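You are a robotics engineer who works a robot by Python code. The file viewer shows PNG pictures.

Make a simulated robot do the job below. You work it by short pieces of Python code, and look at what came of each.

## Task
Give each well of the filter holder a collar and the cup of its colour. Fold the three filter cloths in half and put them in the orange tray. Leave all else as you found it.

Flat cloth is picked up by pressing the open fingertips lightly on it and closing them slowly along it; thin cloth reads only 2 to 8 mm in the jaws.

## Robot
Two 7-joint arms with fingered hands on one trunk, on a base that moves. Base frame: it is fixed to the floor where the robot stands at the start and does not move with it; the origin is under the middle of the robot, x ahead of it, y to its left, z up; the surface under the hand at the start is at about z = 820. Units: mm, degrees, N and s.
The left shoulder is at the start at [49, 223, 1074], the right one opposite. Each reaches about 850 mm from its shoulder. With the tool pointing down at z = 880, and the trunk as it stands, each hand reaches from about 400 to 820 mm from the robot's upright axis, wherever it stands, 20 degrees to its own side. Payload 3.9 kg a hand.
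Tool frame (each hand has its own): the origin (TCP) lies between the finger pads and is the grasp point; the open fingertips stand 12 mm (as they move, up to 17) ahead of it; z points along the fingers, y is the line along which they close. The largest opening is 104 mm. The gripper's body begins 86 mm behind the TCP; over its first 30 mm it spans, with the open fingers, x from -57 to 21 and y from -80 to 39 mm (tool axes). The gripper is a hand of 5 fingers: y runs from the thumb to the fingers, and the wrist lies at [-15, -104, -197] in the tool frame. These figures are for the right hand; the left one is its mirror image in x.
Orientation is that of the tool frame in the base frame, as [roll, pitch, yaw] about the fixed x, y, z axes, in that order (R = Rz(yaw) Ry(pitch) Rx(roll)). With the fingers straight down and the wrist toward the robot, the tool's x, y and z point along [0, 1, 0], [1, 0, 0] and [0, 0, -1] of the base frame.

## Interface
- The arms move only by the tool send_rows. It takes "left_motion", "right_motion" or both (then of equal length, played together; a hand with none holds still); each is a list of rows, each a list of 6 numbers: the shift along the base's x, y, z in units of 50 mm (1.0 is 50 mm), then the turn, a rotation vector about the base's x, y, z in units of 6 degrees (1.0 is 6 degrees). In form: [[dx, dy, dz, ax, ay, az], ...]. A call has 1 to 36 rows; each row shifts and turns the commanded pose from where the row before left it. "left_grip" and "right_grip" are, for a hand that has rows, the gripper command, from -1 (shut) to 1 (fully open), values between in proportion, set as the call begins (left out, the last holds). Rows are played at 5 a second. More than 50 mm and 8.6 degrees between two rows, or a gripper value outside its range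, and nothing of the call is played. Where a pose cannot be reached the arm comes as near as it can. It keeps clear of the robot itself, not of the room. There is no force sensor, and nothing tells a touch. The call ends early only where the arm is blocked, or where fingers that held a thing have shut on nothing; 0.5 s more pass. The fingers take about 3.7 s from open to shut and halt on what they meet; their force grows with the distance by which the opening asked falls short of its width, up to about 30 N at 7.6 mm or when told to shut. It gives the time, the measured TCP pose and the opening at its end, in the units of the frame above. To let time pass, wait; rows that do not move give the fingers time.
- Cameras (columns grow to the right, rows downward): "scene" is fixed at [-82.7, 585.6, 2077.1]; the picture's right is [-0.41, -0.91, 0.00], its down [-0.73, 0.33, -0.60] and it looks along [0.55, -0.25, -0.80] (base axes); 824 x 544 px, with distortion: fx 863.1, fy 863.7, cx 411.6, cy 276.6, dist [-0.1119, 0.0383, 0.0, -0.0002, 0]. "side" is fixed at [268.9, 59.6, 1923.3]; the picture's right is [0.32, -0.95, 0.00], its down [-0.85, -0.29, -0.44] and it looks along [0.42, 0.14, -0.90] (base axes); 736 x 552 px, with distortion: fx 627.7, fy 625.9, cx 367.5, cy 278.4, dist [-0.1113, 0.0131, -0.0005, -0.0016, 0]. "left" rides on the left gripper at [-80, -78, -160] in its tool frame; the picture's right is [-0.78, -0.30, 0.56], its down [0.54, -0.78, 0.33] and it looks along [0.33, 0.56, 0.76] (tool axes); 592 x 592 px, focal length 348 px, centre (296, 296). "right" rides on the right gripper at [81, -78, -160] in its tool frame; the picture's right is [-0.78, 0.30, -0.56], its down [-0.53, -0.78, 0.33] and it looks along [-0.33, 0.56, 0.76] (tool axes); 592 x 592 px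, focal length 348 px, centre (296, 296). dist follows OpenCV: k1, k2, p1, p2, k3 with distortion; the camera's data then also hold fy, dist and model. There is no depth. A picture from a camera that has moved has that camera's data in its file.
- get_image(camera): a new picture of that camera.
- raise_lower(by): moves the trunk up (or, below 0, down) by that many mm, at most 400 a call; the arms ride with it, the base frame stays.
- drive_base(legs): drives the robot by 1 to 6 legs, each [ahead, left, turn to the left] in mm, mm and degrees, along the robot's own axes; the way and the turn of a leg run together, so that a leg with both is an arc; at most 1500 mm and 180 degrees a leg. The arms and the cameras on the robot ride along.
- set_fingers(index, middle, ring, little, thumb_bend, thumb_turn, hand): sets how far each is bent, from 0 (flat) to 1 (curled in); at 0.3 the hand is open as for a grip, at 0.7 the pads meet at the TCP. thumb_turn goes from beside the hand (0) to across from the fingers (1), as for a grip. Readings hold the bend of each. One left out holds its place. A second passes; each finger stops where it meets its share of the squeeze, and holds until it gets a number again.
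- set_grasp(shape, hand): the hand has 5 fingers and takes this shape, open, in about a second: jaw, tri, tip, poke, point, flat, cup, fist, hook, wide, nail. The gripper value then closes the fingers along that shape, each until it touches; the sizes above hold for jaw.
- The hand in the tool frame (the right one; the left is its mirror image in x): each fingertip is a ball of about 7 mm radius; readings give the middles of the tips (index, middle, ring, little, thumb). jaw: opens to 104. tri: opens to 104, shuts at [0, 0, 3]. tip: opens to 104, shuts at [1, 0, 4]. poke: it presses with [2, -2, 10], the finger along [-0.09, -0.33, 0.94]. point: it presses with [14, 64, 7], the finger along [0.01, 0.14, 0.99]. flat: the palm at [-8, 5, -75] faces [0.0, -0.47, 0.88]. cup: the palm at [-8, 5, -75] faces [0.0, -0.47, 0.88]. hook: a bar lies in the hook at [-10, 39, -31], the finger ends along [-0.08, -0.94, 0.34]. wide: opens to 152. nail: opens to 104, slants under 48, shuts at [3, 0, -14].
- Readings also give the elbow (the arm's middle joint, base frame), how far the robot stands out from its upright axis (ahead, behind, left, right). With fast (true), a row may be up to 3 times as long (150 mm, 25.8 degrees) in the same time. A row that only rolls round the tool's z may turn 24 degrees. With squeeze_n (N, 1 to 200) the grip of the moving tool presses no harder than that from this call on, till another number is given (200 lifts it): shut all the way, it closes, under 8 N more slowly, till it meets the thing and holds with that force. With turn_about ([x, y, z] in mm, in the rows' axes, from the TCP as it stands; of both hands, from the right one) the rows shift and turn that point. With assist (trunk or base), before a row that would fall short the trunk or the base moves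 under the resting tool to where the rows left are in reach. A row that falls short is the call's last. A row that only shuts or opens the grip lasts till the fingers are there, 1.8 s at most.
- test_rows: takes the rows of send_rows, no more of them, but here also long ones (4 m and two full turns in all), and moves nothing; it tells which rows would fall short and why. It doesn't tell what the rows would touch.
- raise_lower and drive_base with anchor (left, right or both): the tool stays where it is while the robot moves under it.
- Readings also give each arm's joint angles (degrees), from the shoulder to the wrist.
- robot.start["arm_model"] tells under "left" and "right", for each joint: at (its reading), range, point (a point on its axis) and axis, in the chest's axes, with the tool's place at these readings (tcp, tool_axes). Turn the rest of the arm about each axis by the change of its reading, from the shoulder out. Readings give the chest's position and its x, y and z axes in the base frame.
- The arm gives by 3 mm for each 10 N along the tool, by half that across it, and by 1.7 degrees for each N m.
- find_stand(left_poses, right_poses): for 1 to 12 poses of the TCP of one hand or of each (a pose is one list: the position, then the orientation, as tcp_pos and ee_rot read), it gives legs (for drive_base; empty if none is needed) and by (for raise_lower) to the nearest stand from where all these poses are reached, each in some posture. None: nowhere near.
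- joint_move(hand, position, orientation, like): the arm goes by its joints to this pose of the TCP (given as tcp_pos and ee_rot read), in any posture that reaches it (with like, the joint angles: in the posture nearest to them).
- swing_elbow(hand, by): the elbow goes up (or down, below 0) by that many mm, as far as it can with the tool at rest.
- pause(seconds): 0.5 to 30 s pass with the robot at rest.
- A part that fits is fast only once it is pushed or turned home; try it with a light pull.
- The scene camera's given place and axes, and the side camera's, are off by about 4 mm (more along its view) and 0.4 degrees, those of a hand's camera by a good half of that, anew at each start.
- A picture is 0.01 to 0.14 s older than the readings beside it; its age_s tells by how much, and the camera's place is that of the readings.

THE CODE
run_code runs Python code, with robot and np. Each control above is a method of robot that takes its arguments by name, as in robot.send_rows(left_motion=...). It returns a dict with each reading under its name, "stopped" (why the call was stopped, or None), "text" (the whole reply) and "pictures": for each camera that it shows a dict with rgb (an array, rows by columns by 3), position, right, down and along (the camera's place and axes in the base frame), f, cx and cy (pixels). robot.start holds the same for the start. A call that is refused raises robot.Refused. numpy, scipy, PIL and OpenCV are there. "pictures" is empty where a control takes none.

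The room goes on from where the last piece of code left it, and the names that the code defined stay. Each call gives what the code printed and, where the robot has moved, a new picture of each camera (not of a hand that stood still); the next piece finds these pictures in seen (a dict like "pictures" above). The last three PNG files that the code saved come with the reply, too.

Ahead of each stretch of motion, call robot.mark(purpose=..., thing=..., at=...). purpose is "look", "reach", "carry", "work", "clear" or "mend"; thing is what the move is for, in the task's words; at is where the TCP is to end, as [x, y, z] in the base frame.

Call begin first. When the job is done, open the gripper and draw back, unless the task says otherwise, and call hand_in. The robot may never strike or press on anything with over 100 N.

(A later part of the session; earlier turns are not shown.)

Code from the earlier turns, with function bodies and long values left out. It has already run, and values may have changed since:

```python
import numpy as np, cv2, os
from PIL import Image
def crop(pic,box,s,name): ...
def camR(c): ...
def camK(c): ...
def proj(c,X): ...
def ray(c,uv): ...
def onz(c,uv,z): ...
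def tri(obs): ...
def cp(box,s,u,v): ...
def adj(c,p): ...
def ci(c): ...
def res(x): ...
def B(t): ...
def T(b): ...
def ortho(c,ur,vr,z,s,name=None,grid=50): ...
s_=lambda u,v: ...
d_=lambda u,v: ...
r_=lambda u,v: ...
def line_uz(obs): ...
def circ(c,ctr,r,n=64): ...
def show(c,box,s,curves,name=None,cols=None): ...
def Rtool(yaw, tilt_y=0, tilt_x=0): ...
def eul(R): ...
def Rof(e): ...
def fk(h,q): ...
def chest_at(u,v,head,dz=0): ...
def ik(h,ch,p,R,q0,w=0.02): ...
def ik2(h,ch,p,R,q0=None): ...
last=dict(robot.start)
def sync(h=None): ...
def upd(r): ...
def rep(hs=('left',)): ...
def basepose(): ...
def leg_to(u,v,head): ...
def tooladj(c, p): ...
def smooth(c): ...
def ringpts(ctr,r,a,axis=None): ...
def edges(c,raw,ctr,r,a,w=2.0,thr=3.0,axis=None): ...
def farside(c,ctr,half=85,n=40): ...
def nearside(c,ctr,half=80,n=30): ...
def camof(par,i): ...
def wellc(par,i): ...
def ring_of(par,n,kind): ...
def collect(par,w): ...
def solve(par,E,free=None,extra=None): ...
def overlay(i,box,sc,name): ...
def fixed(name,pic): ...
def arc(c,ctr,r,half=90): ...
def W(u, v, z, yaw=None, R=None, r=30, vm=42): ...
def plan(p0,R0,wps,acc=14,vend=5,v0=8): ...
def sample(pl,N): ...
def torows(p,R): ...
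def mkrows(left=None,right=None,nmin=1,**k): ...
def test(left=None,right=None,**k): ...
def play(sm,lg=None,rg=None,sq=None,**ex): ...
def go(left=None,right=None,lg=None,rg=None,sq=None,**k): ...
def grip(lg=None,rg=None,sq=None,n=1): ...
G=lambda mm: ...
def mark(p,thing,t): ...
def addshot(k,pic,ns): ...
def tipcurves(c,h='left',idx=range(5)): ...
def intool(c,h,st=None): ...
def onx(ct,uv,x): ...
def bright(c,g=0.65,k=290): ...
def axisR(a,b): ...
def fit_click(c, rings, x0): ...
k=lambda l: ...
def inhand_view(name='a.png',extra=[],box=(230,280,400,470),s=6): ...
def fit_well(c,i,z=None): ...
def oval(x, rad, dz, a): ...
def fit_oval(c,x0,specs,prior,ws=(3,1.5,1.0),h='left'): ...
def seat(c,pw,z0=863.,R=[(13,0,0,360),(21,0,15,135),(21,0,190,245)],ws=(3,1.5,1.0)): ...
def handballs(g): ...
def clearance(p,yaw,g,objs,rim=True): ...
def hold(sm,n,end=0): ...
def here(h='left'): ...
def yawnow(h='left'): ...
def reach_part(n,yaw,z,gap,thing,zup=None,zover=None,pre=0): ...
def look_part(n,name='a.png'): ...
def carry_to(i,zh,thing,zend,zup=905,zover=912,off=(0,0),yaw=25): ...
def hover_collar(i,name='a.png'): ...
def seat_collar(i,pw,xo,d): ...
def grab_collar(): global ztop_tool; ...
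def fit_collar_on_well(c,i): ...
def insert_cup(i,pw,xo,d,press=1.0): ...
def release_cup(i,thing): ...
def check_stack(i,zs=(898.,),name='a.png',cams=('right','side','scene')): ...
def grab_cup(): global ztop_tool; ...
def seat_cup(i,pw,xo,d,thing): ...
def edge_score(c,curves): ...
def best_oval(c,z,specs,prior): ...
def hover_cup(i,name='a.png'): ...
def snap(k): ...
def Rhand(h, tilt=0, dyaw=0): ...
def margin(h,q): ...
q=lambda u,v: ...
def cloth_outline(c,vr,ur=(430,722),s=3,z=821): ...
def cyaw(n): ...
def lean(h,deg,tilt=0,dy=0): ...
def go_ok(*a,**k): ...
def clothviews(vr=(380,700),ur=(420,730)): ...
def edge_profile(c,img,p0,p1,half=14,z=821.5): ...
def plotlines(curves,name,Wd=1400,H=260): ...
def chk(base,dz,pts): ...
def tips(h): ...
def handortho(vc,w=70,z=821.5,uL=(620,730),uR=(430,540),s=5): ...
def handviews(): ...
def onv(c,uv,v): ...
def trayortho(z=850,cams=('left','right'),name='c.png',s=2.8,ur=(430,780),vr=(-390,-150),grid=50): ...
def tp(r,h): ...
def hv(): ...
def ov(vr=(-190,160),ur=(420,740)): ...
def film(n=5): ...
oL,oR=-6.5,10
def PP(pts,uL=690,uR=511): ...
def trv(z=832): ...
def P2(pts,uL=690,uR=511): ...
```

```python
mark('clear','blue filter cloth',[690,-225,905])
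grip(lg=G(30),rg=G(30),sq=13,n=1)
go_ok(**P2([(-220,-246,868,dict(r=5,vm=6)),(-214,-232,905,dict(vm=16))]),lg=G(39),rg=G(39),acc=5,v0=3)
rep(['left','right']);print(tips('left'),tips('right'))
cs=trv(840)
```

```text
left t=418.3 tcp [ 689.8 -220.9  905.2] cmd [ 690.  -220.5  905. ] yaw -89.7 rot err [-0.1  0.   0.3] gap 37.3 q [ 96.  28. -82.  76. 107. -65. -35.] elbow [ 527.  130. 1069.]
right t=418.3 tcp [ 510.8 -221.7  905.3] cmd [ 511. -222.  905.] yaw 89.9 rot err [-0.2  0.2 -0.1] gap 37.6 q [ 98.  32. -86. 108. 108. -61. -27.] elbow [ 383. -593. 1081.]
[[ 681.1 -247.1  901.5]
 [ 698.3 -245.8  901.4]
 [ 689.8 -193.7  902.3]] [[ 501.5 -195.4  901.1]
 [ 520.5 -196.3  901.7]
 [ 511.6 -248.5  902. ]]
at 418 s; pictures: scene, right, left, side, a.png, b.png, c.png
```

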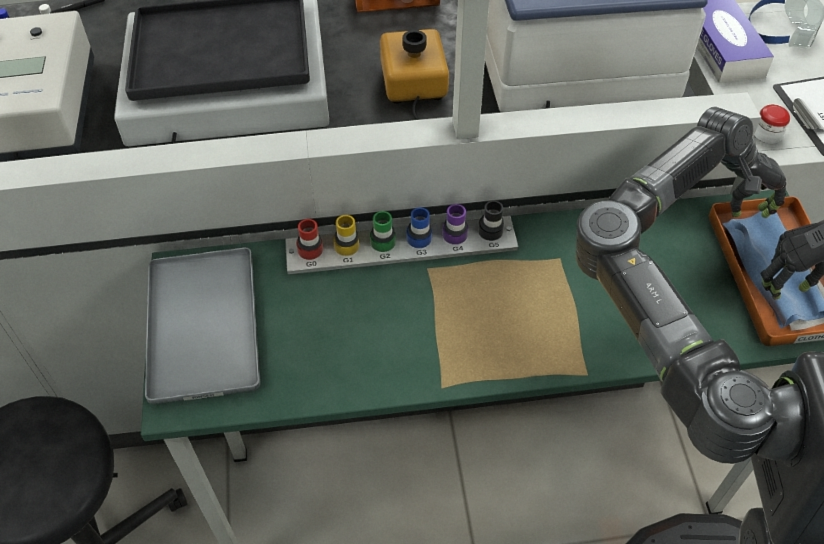

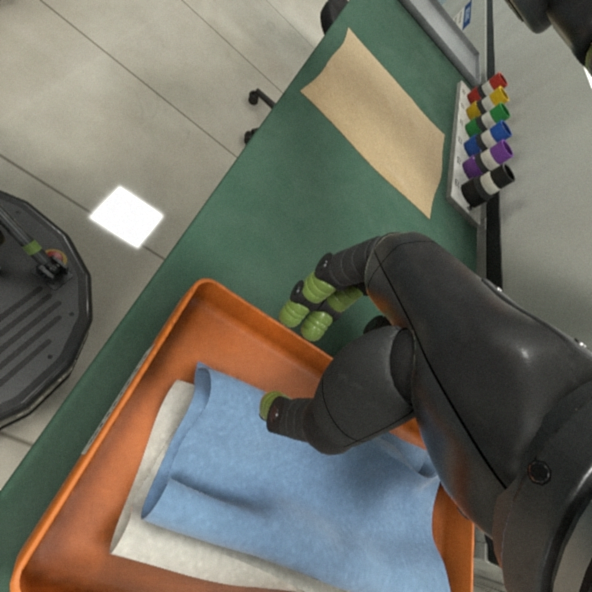

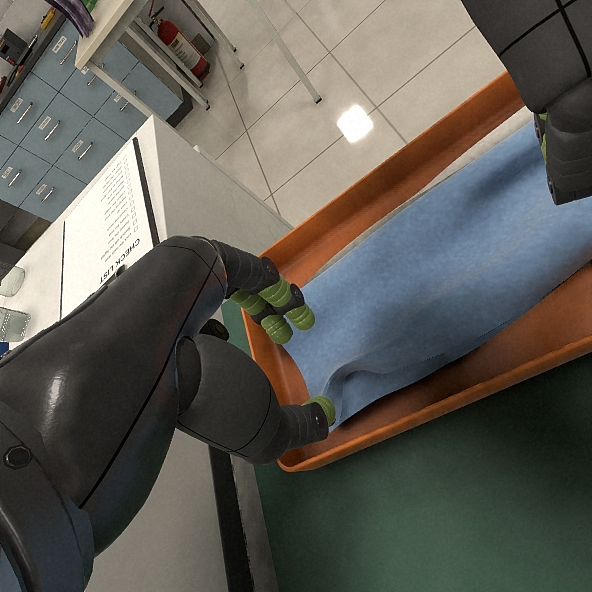

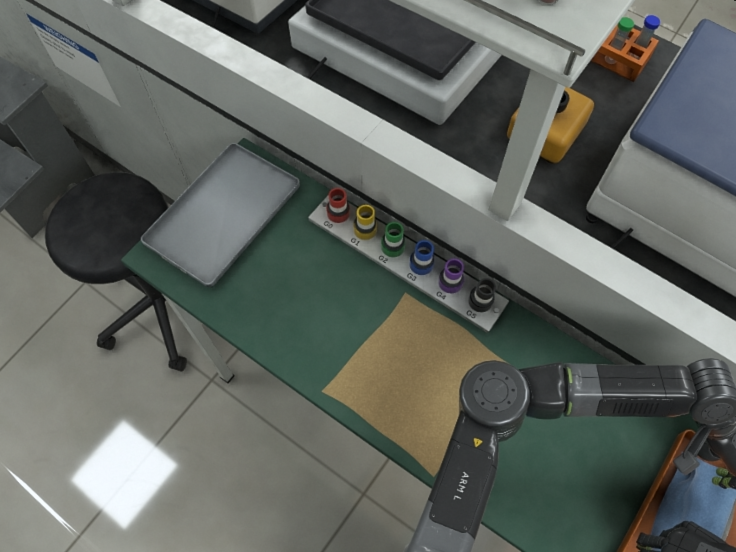

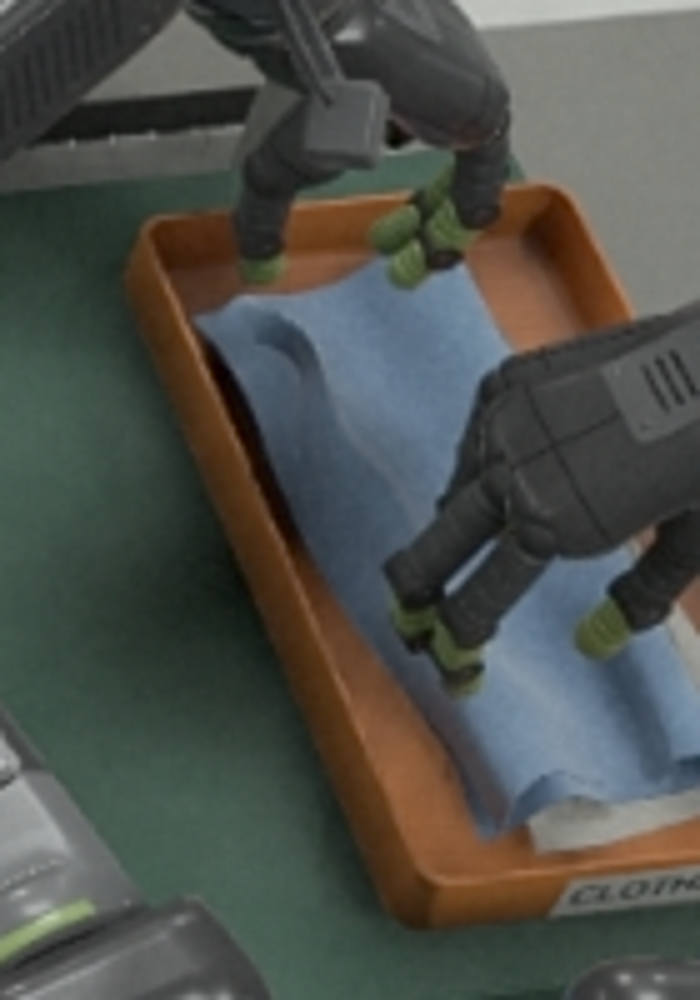

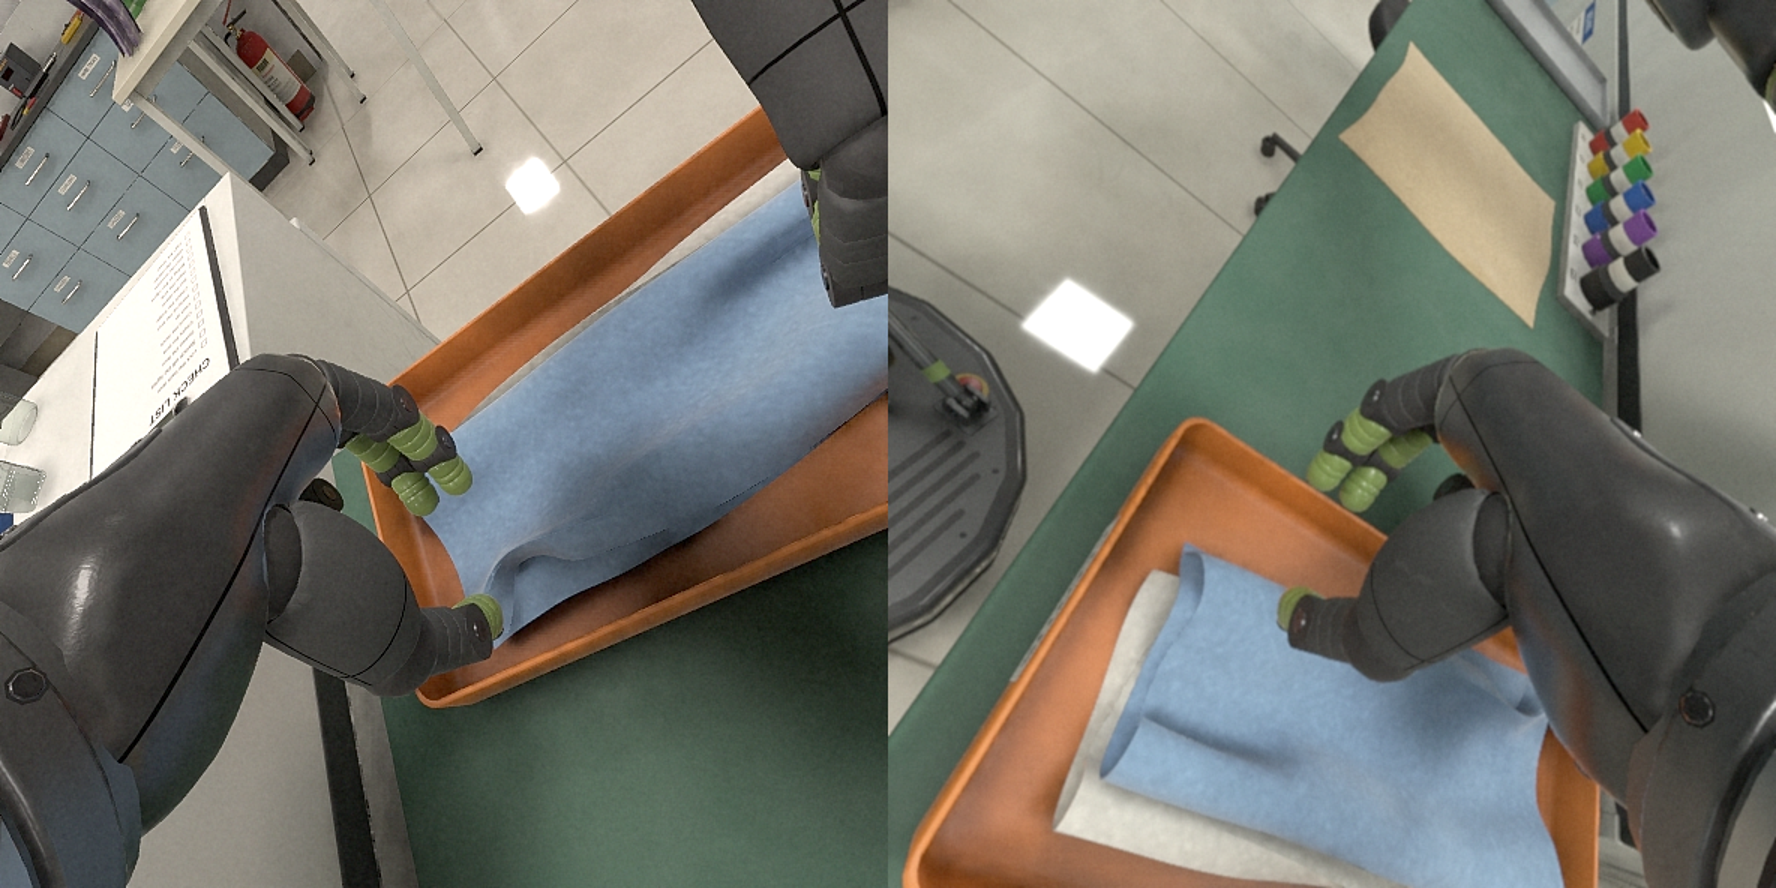

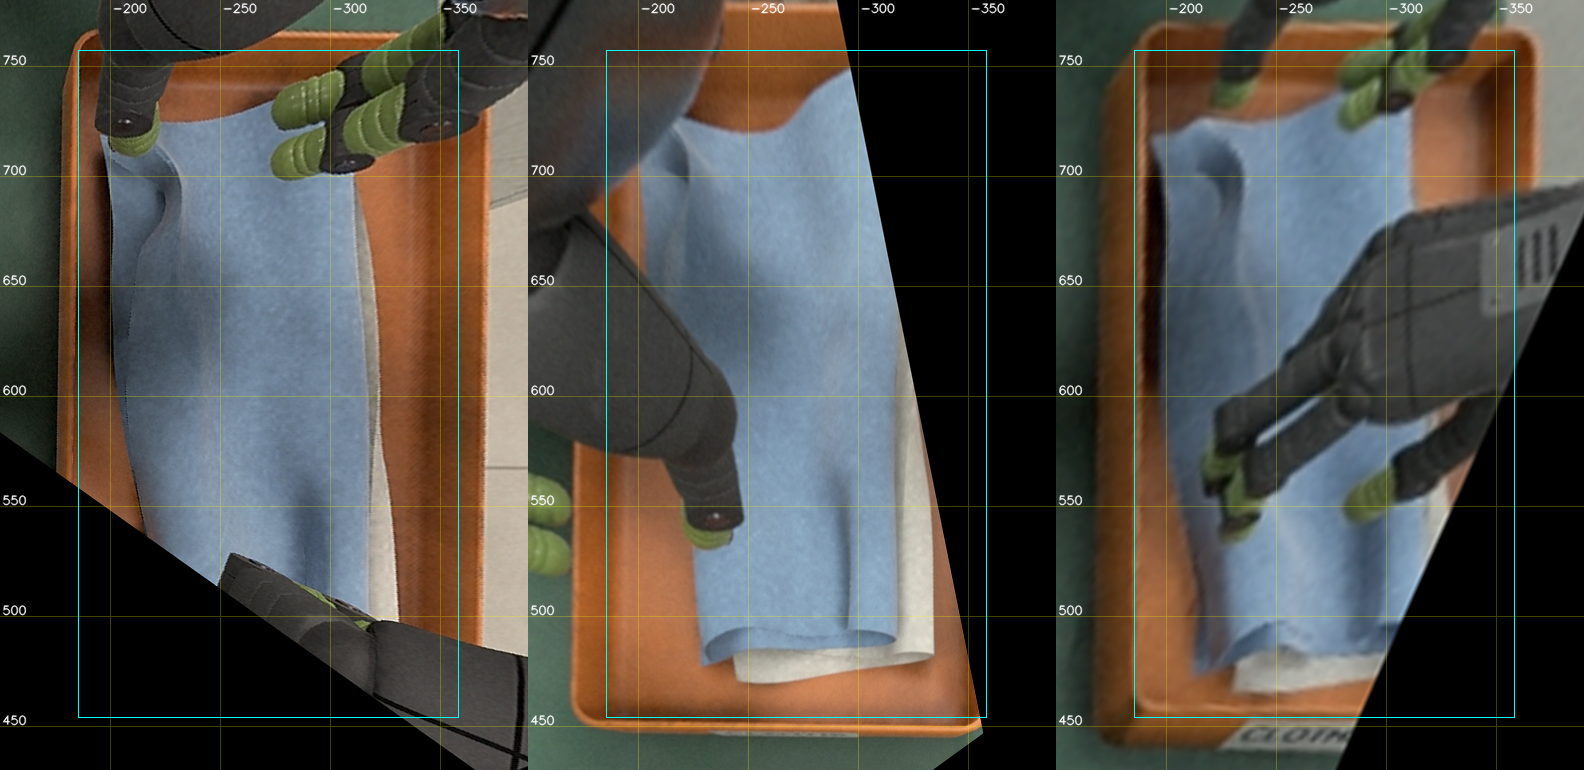

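```python
crop(bright(cs['scene'],0.8,220),(760,285,824,345),14,'a.png')
crop(bright(cs['right'],0.8,270),(90,340,260,580),4.5,'b.png')
Image.fromarray(np.hstack([ortho(cs[k],(420,730),(100,420),821,2.2) for k in ('scene','side')])).save('c.png')
for name,obs in (('arch',[('scene',(795,314.4)),('right',(210,378))]),('corner',[('scene',(781,327.6)),('right',(198,363))]),('valley',[('scene',(816,317)),('right',(170,477))])):
    X,e=tri([(cs[k],p) for k,p in obs]);print(name,T(X),e)
```

```text
arch [ 485.4 -239.7  857.5] [0.1 0.3 0.1 0. ]
corner [ 482.1 -224.3  823.8] [0.2 0.4 0.2 0. ]
valley [ 497.1 -294.6  827.7] [-1.2 -1.8 -0.7 -0.1]
at 418 s; pictures: a.png, b.png, c.png
```

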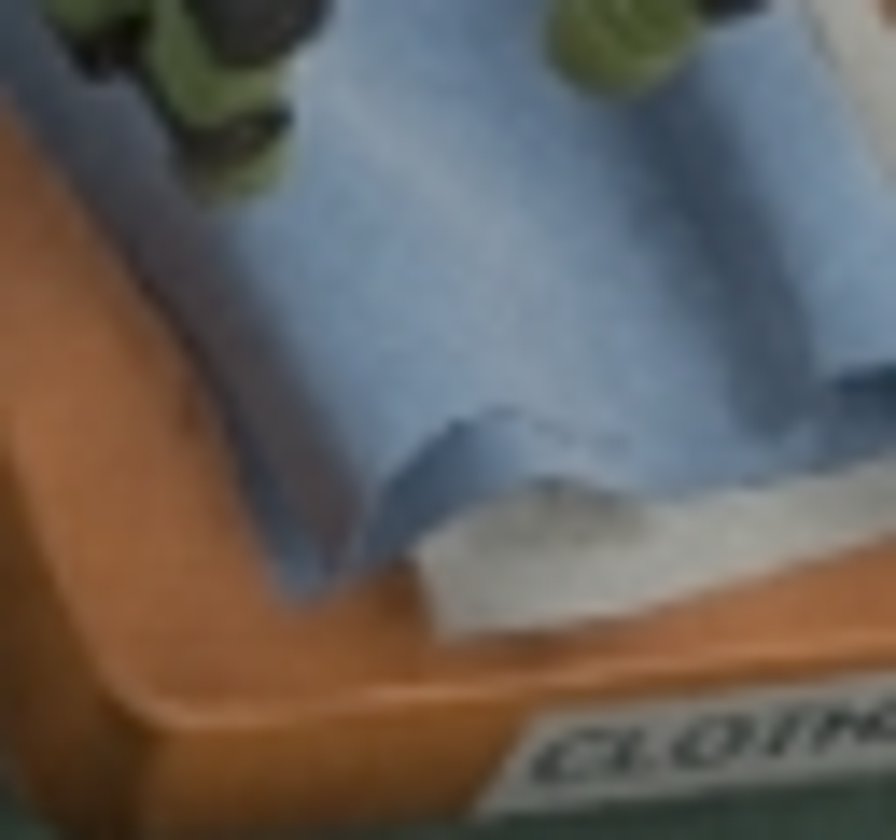

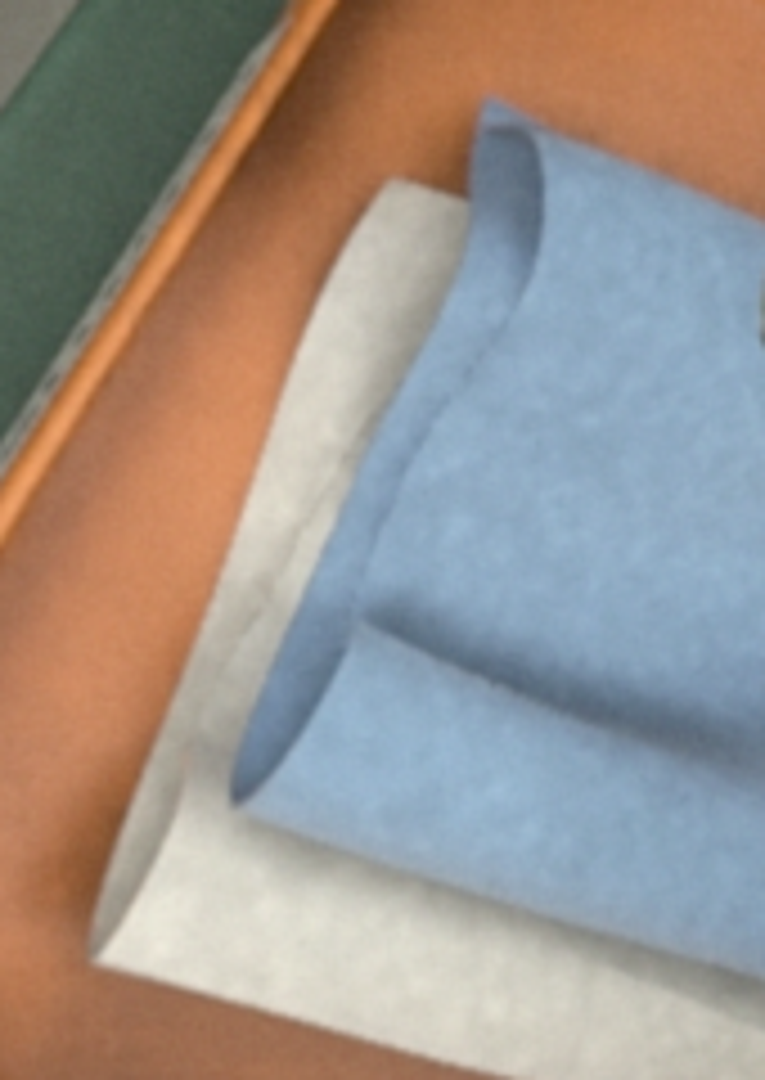

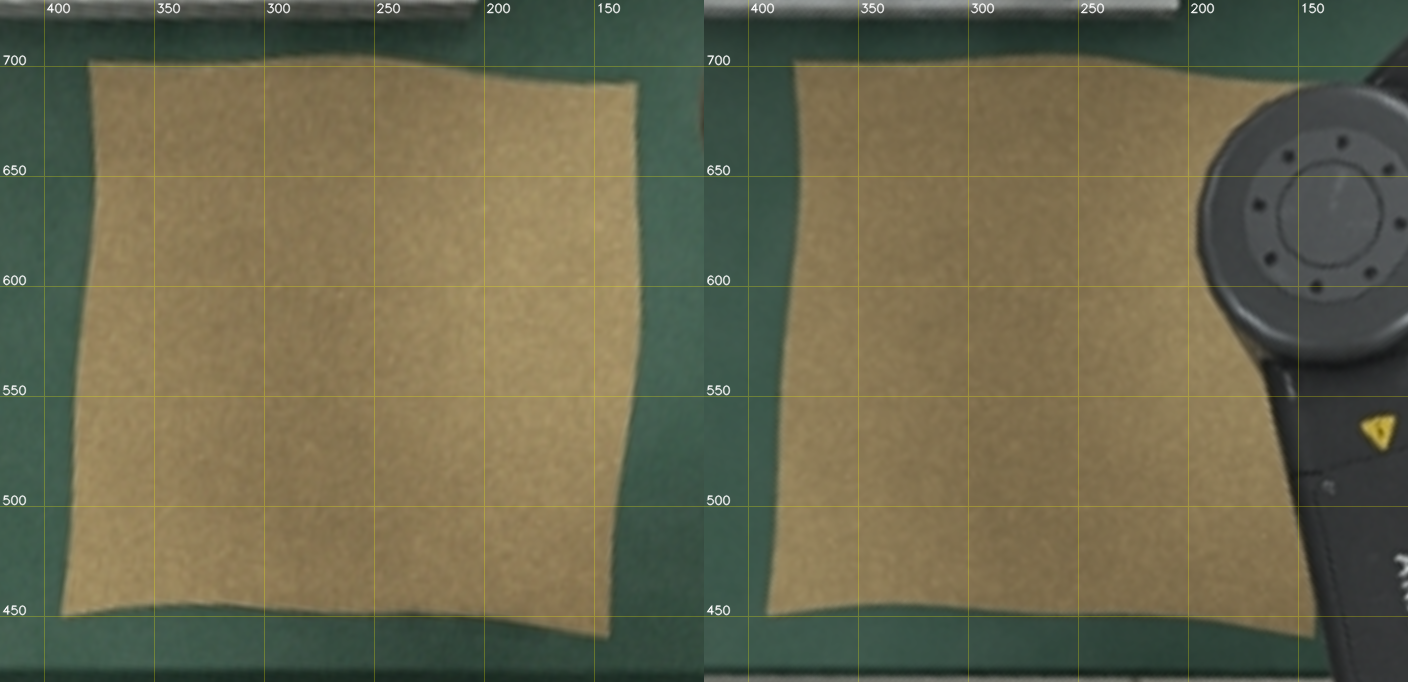

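```python
mark('reach','tan filter cloth',[668,357,831])
upd(robot.drive_base(legs=[leg_to(119.7,165,-10.6)]));sync()
print(basepose(),last.get('stopped'));rep(['left','right'])
RL=lean('left',0.9);RR=lean('right',-1.0)
sm=mkrows(left=[W(672,300,890,R=RL,r=40),W(668,357,856,r=10,vm=25),W(668,357,837,vm=10)],right=[W(488,308,890,R=RR,r=40),W(484,367,856,r=10,vm=25),W(484,367,837,vm=10)])
t=robot.test_rows(**{h+'_motion':torows(*s) for h,s in sm.items()});print(t['text'][:100])
if t['text'].startswith('every'):
    play(sm,lg=G(39),rg=G(39))
rep(['left','right']);print(tips('left'),tips('right'))
hv();handortho(360,uL=(615,725),uR=(425,535))
```

```text
[122.5 165.7 -11.1] None
left t=420.9 tcp [691.1  98.9 905.3] cmd [691.1  98.9 905.3] yaw -90.4 rot err [0. 0. 0.] gap 37.3 q [ 96.  28. -82.  76. 107. -65. -35.] elbow [ 533.  450. 1069.]
right t=420.9 tcp [512.1 100.1 905.3] cmd [512.1 100.1 905.3] yaw 89.1 rot err [0. 0. 0.] gap 37.7 q [ 98.  32. -86. 108. 108. -61. -27.] elbow [ 379. -270. 1081.]
every row is in reach
left fingertips at the last pose, as now bent (base frame): [[727.0, 123.0, 83
left t=424.3 tcp [667.5 356.1 836.4] cmd [668. 357. 837.] yaw -89.9 rot err [ 0.1 -0.1  0.1] gap 37.3 q [ 83.  64. -77.  90. 115. -68. -60.] elbow [ 424.  624. 1038.]
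right t=424.3 tcp [484.  366.9 836.8] cmd [484. 367. 837.] yaw 89.7 rot err [-0.1  0.  -0.3] gap 37.7 q [ 94. -12. -93.  84.  89. -52.  -5.] elbow [ 452.  -35. 1051.]
[[658.7 329.9 833.1]
 [676.  331.1 833. ]
 [667.6 383.3 833.1]] [[474.7 393.2 832.2]
 [493.7 392.3 832.8]
 [484.6 340.1 833.9]]
at 424 s; pictures: scene, right, left, side, a.png, b.png, c.png
```

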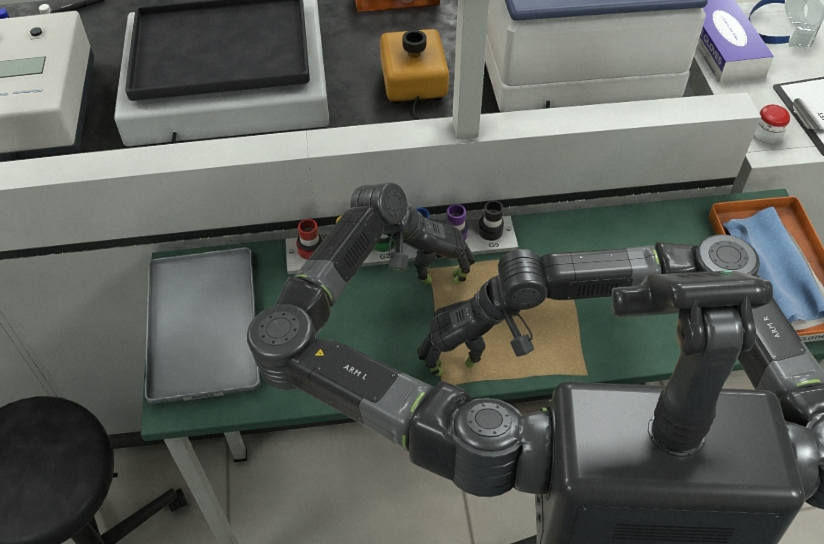

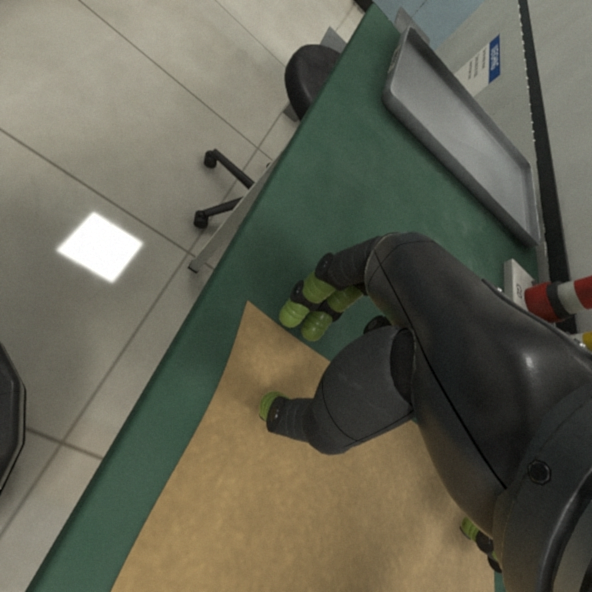

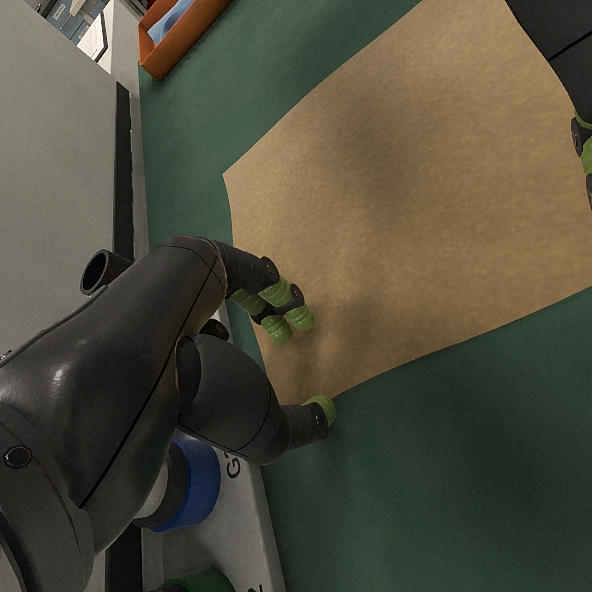

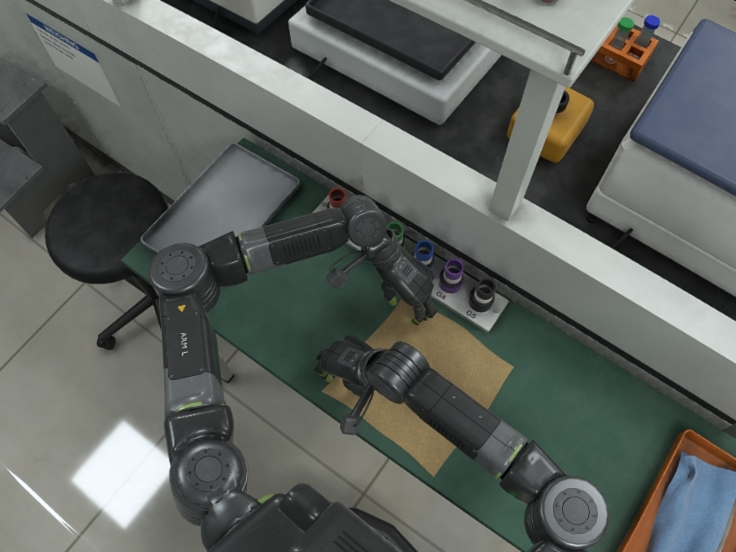

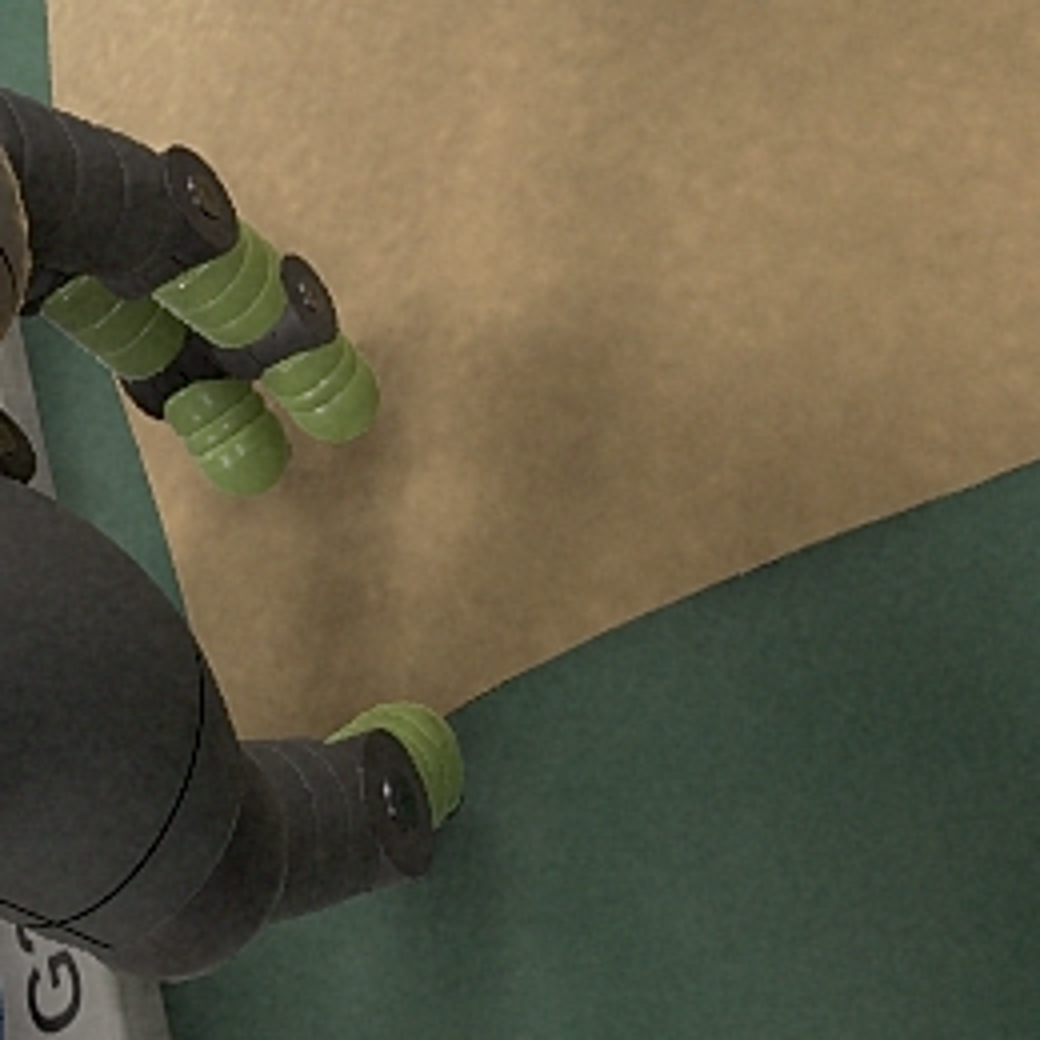

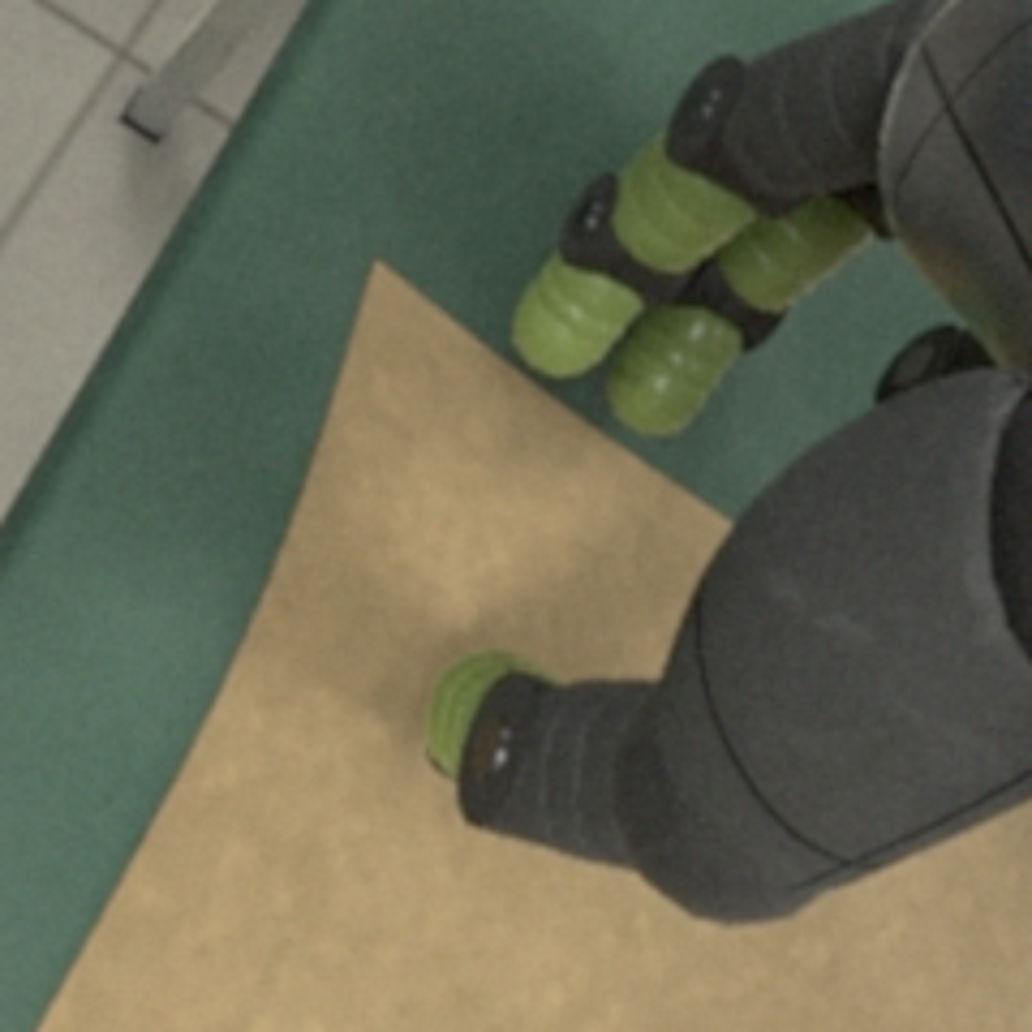

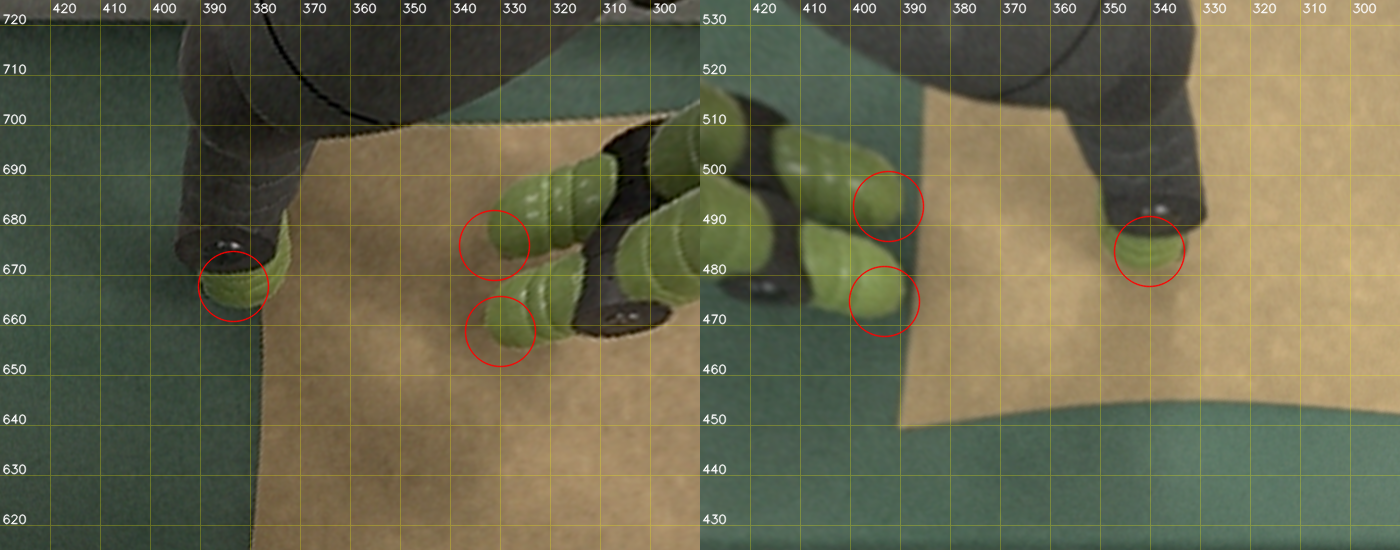

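```python
go_ok(left=[W(668,356.3,830.6,vm=5)],right=[W(484,368.5,830.0,vm=5)],nmin=3)
rep(['left','right']);print(tips('left'),tips('right'))
go_ok(left=[W(668,350.3,830.6,r=2,vm=2),W(668,347.3,831.6,vm=2)],right=[W(484,367.5,830.1)],lg=-1,rg=-1,sq=12,nmin=6)
upd(robot.pause(seconds=0.5))
rep(['left','right']);print(tips('left'),tips('right'))
hv()
```

```text
left t=425.4 tcp [668.3 355.4 832. ] cmd [668.  356.3 830.6] yaw -89.9 rot err [ 0.1 -0.1  0.1] gap 38.1 q [ 82.  64. -77.  89. 115. -68. -60.] elbow [ 425.  624. 1036.]
right t=425.4 tcp [484.  367.9 832. ] cmd [484.  368.5 830. ] yaw 90.2 rot err [0.1 0.1 0.2] gap 38.9 q [ 93. -13. -93.  84.  89. -52.  -6.] elbow [ 452.  -34. 1046.]
[[659.4 329.2 828.7]
 [676.7 330.4 828.6]
 [667.7 384.  828.7]] [[476.  393.7 826.6]
 [492.4 393.1 828.7]
 [484.  340.4 829.6]]
left t=427.7 tcp [667.7 347.1 833.4] cmd [668.  347.3 831.6] yaw -89.9 rot err [ 0.2 -0.2  0.1] gap 0.0 q [ 83.  63. -77.  90. 114. -68. -59.] elbow [ 428.  620. 1036.]
right t=427.7 tcp [484.4 366.1 832.8] cmd [484.  367.5 830.1] yaw 90.1 rot err [-0.1  0.1  0.1] gap 0.0 q [ 93. -12. -93.  84.  89. -52.  -6.] elbow [ 452.  -35. 1047.]
[[657.9 344.7 829.5]
 [676.3 346.1 829.7]
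 [667.7 354.8 828.5]] [[475.1 370.2 829.5]
 [493.7 369.9 829.6]
 [484.4 356.5 829.7]]
at 428 s; pictures: scene, right, left, side, a.png, b.png
```

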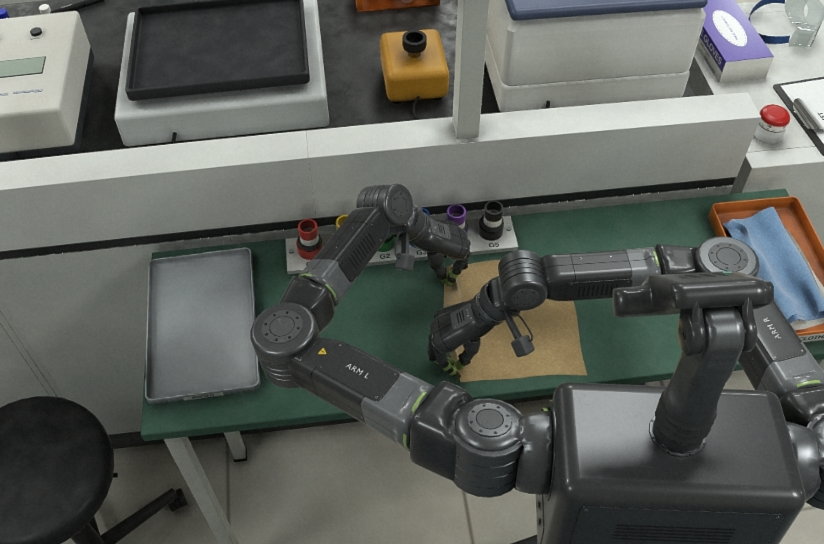

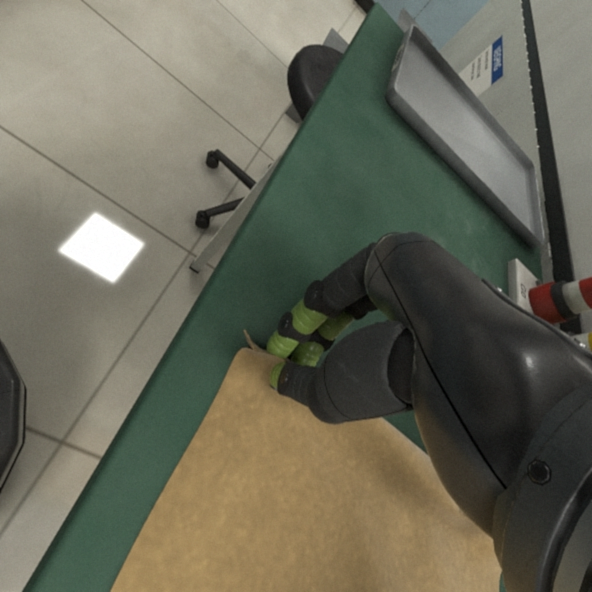

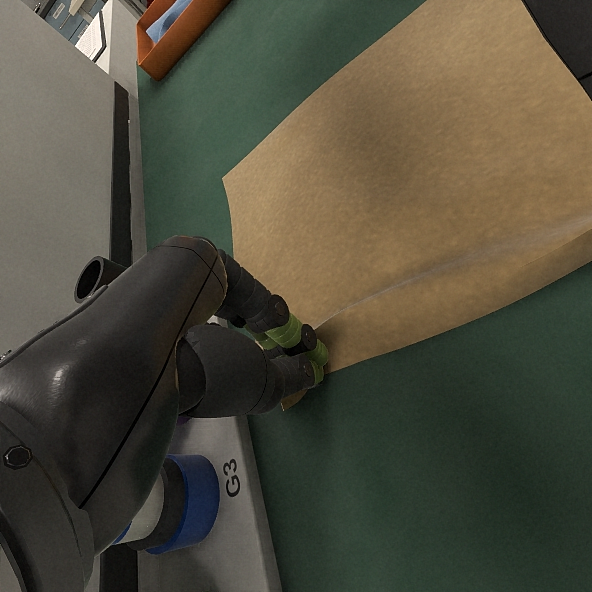

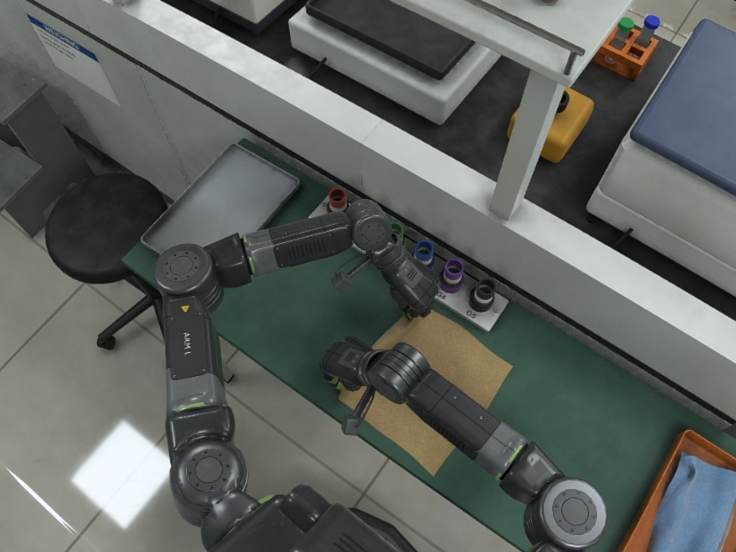

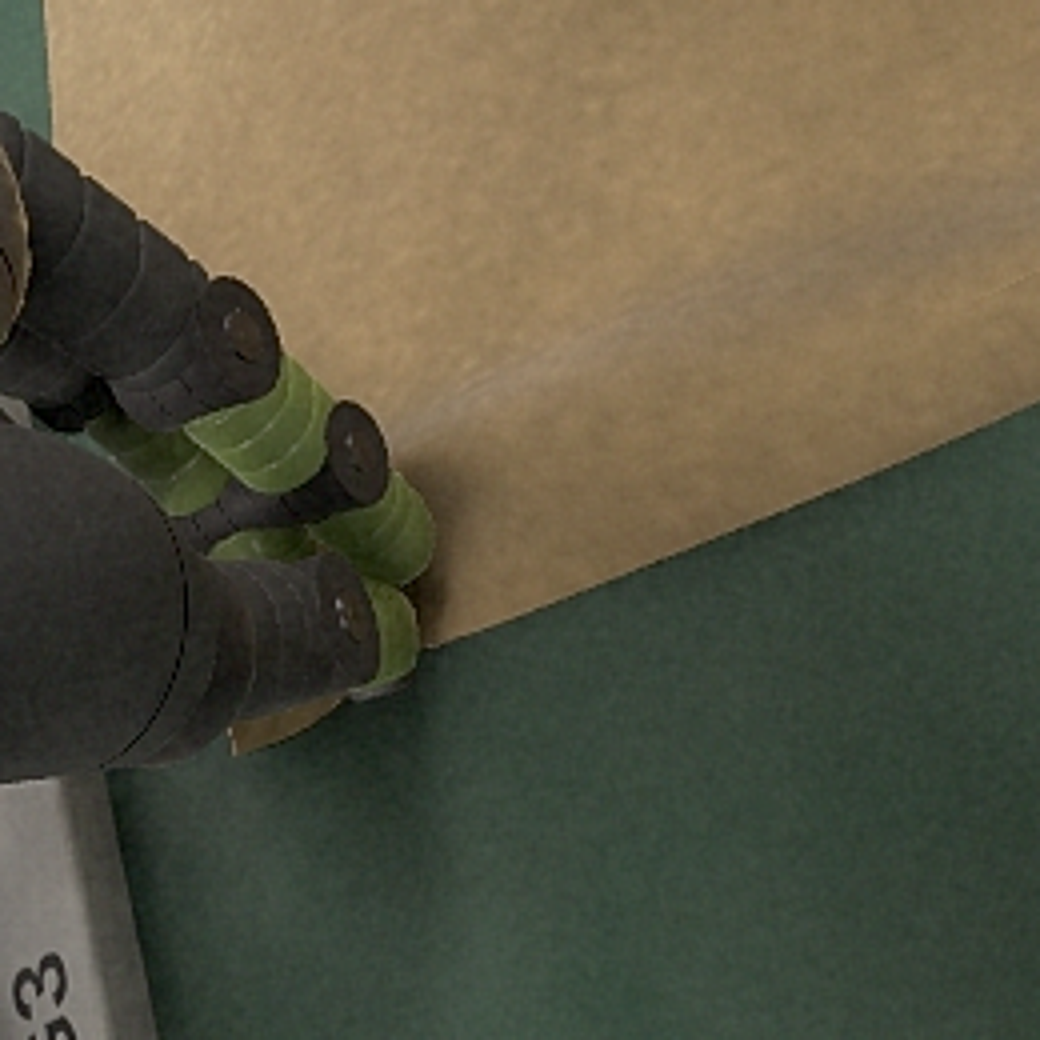

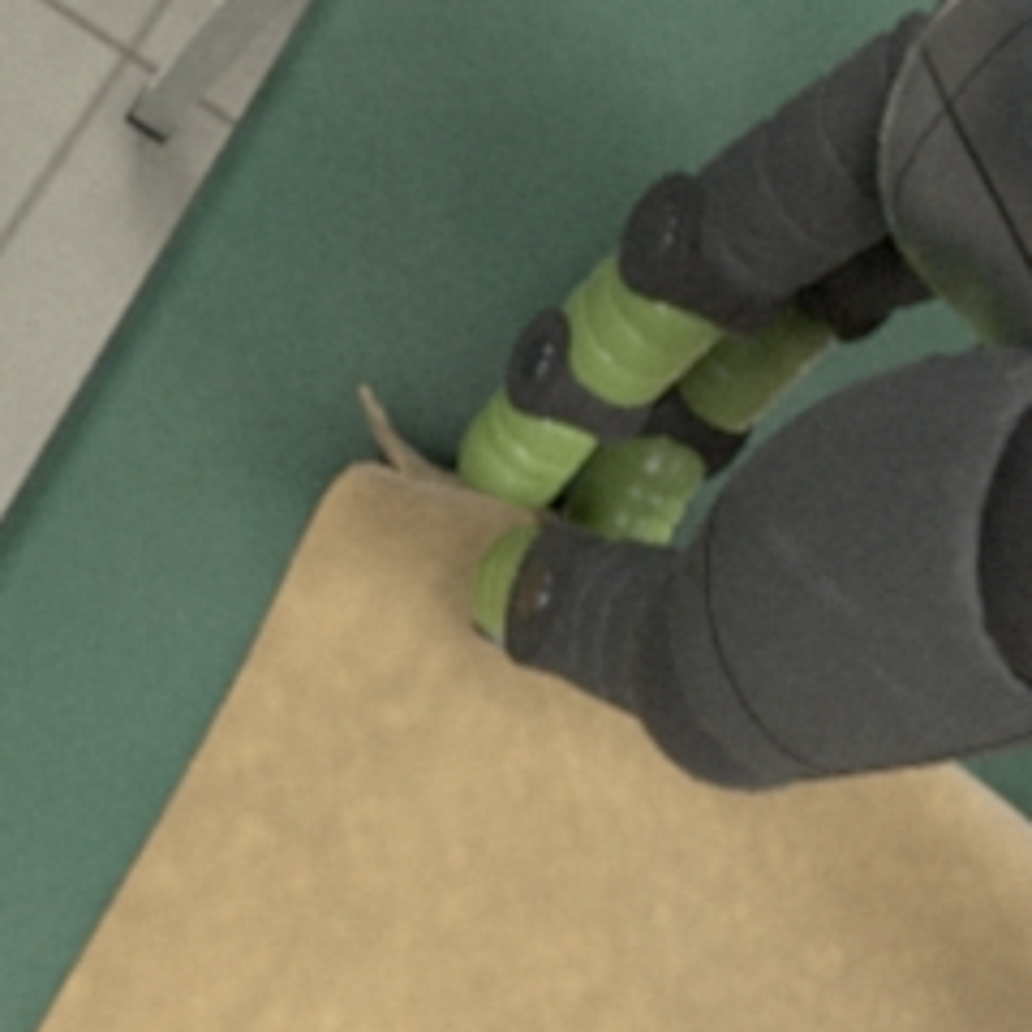

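```python
mark('carry','tan filter cloth',[668,347,855])
go_ok(left=[W(668,347,840,vm=3,r=2),W(668,347,854,vm=6)],right=[W(484,366,840,vm=3,r=2),W(484,366,856,vm=6)],nmin=6)
rep(['left','right']);print(tips('left'),tips('right'))
hv()
ims=[ortho(bright(snap(k),0.8,270),(520,730),(270,440),821.5,3,grid=10 if k=='left' else 50) for k in ('left','scene','side')]
Image.fromarray(np.hstack(ims)).save('c.png')
```

```text
left t=429.9 tcp [668.3 346.2 853.7] cmd [668. 347. 854.] yaw -89.9 rot err [ 0.1 -0.1  0.1] gap 0.0 q [ 85.  63. -77.  90. 115. -69. -58.] elbow [ 429.  621. 1046.]
right t=429.9 tcp [484.3 365.6 855.5] cmd [484. 366. 856.] yaw 90.2 rot err [0.  0.1 0.2] gap 0.0 q [ 94. -12. -91.  84.  91. -54.  -6.] elbow [ 453.  -37. 1059.]
[[658.5 343.8 849.8]
 [676.4 346.4 849.9]
 [667.6 351.3 849.6]] [[475.3 367.7 852.5]
 [493.6 369.3 852.3]
 [482.5 356.6 852.4]]
at 430 s; pictures: scene, right, left, side, a.png, b.png, c.png
```

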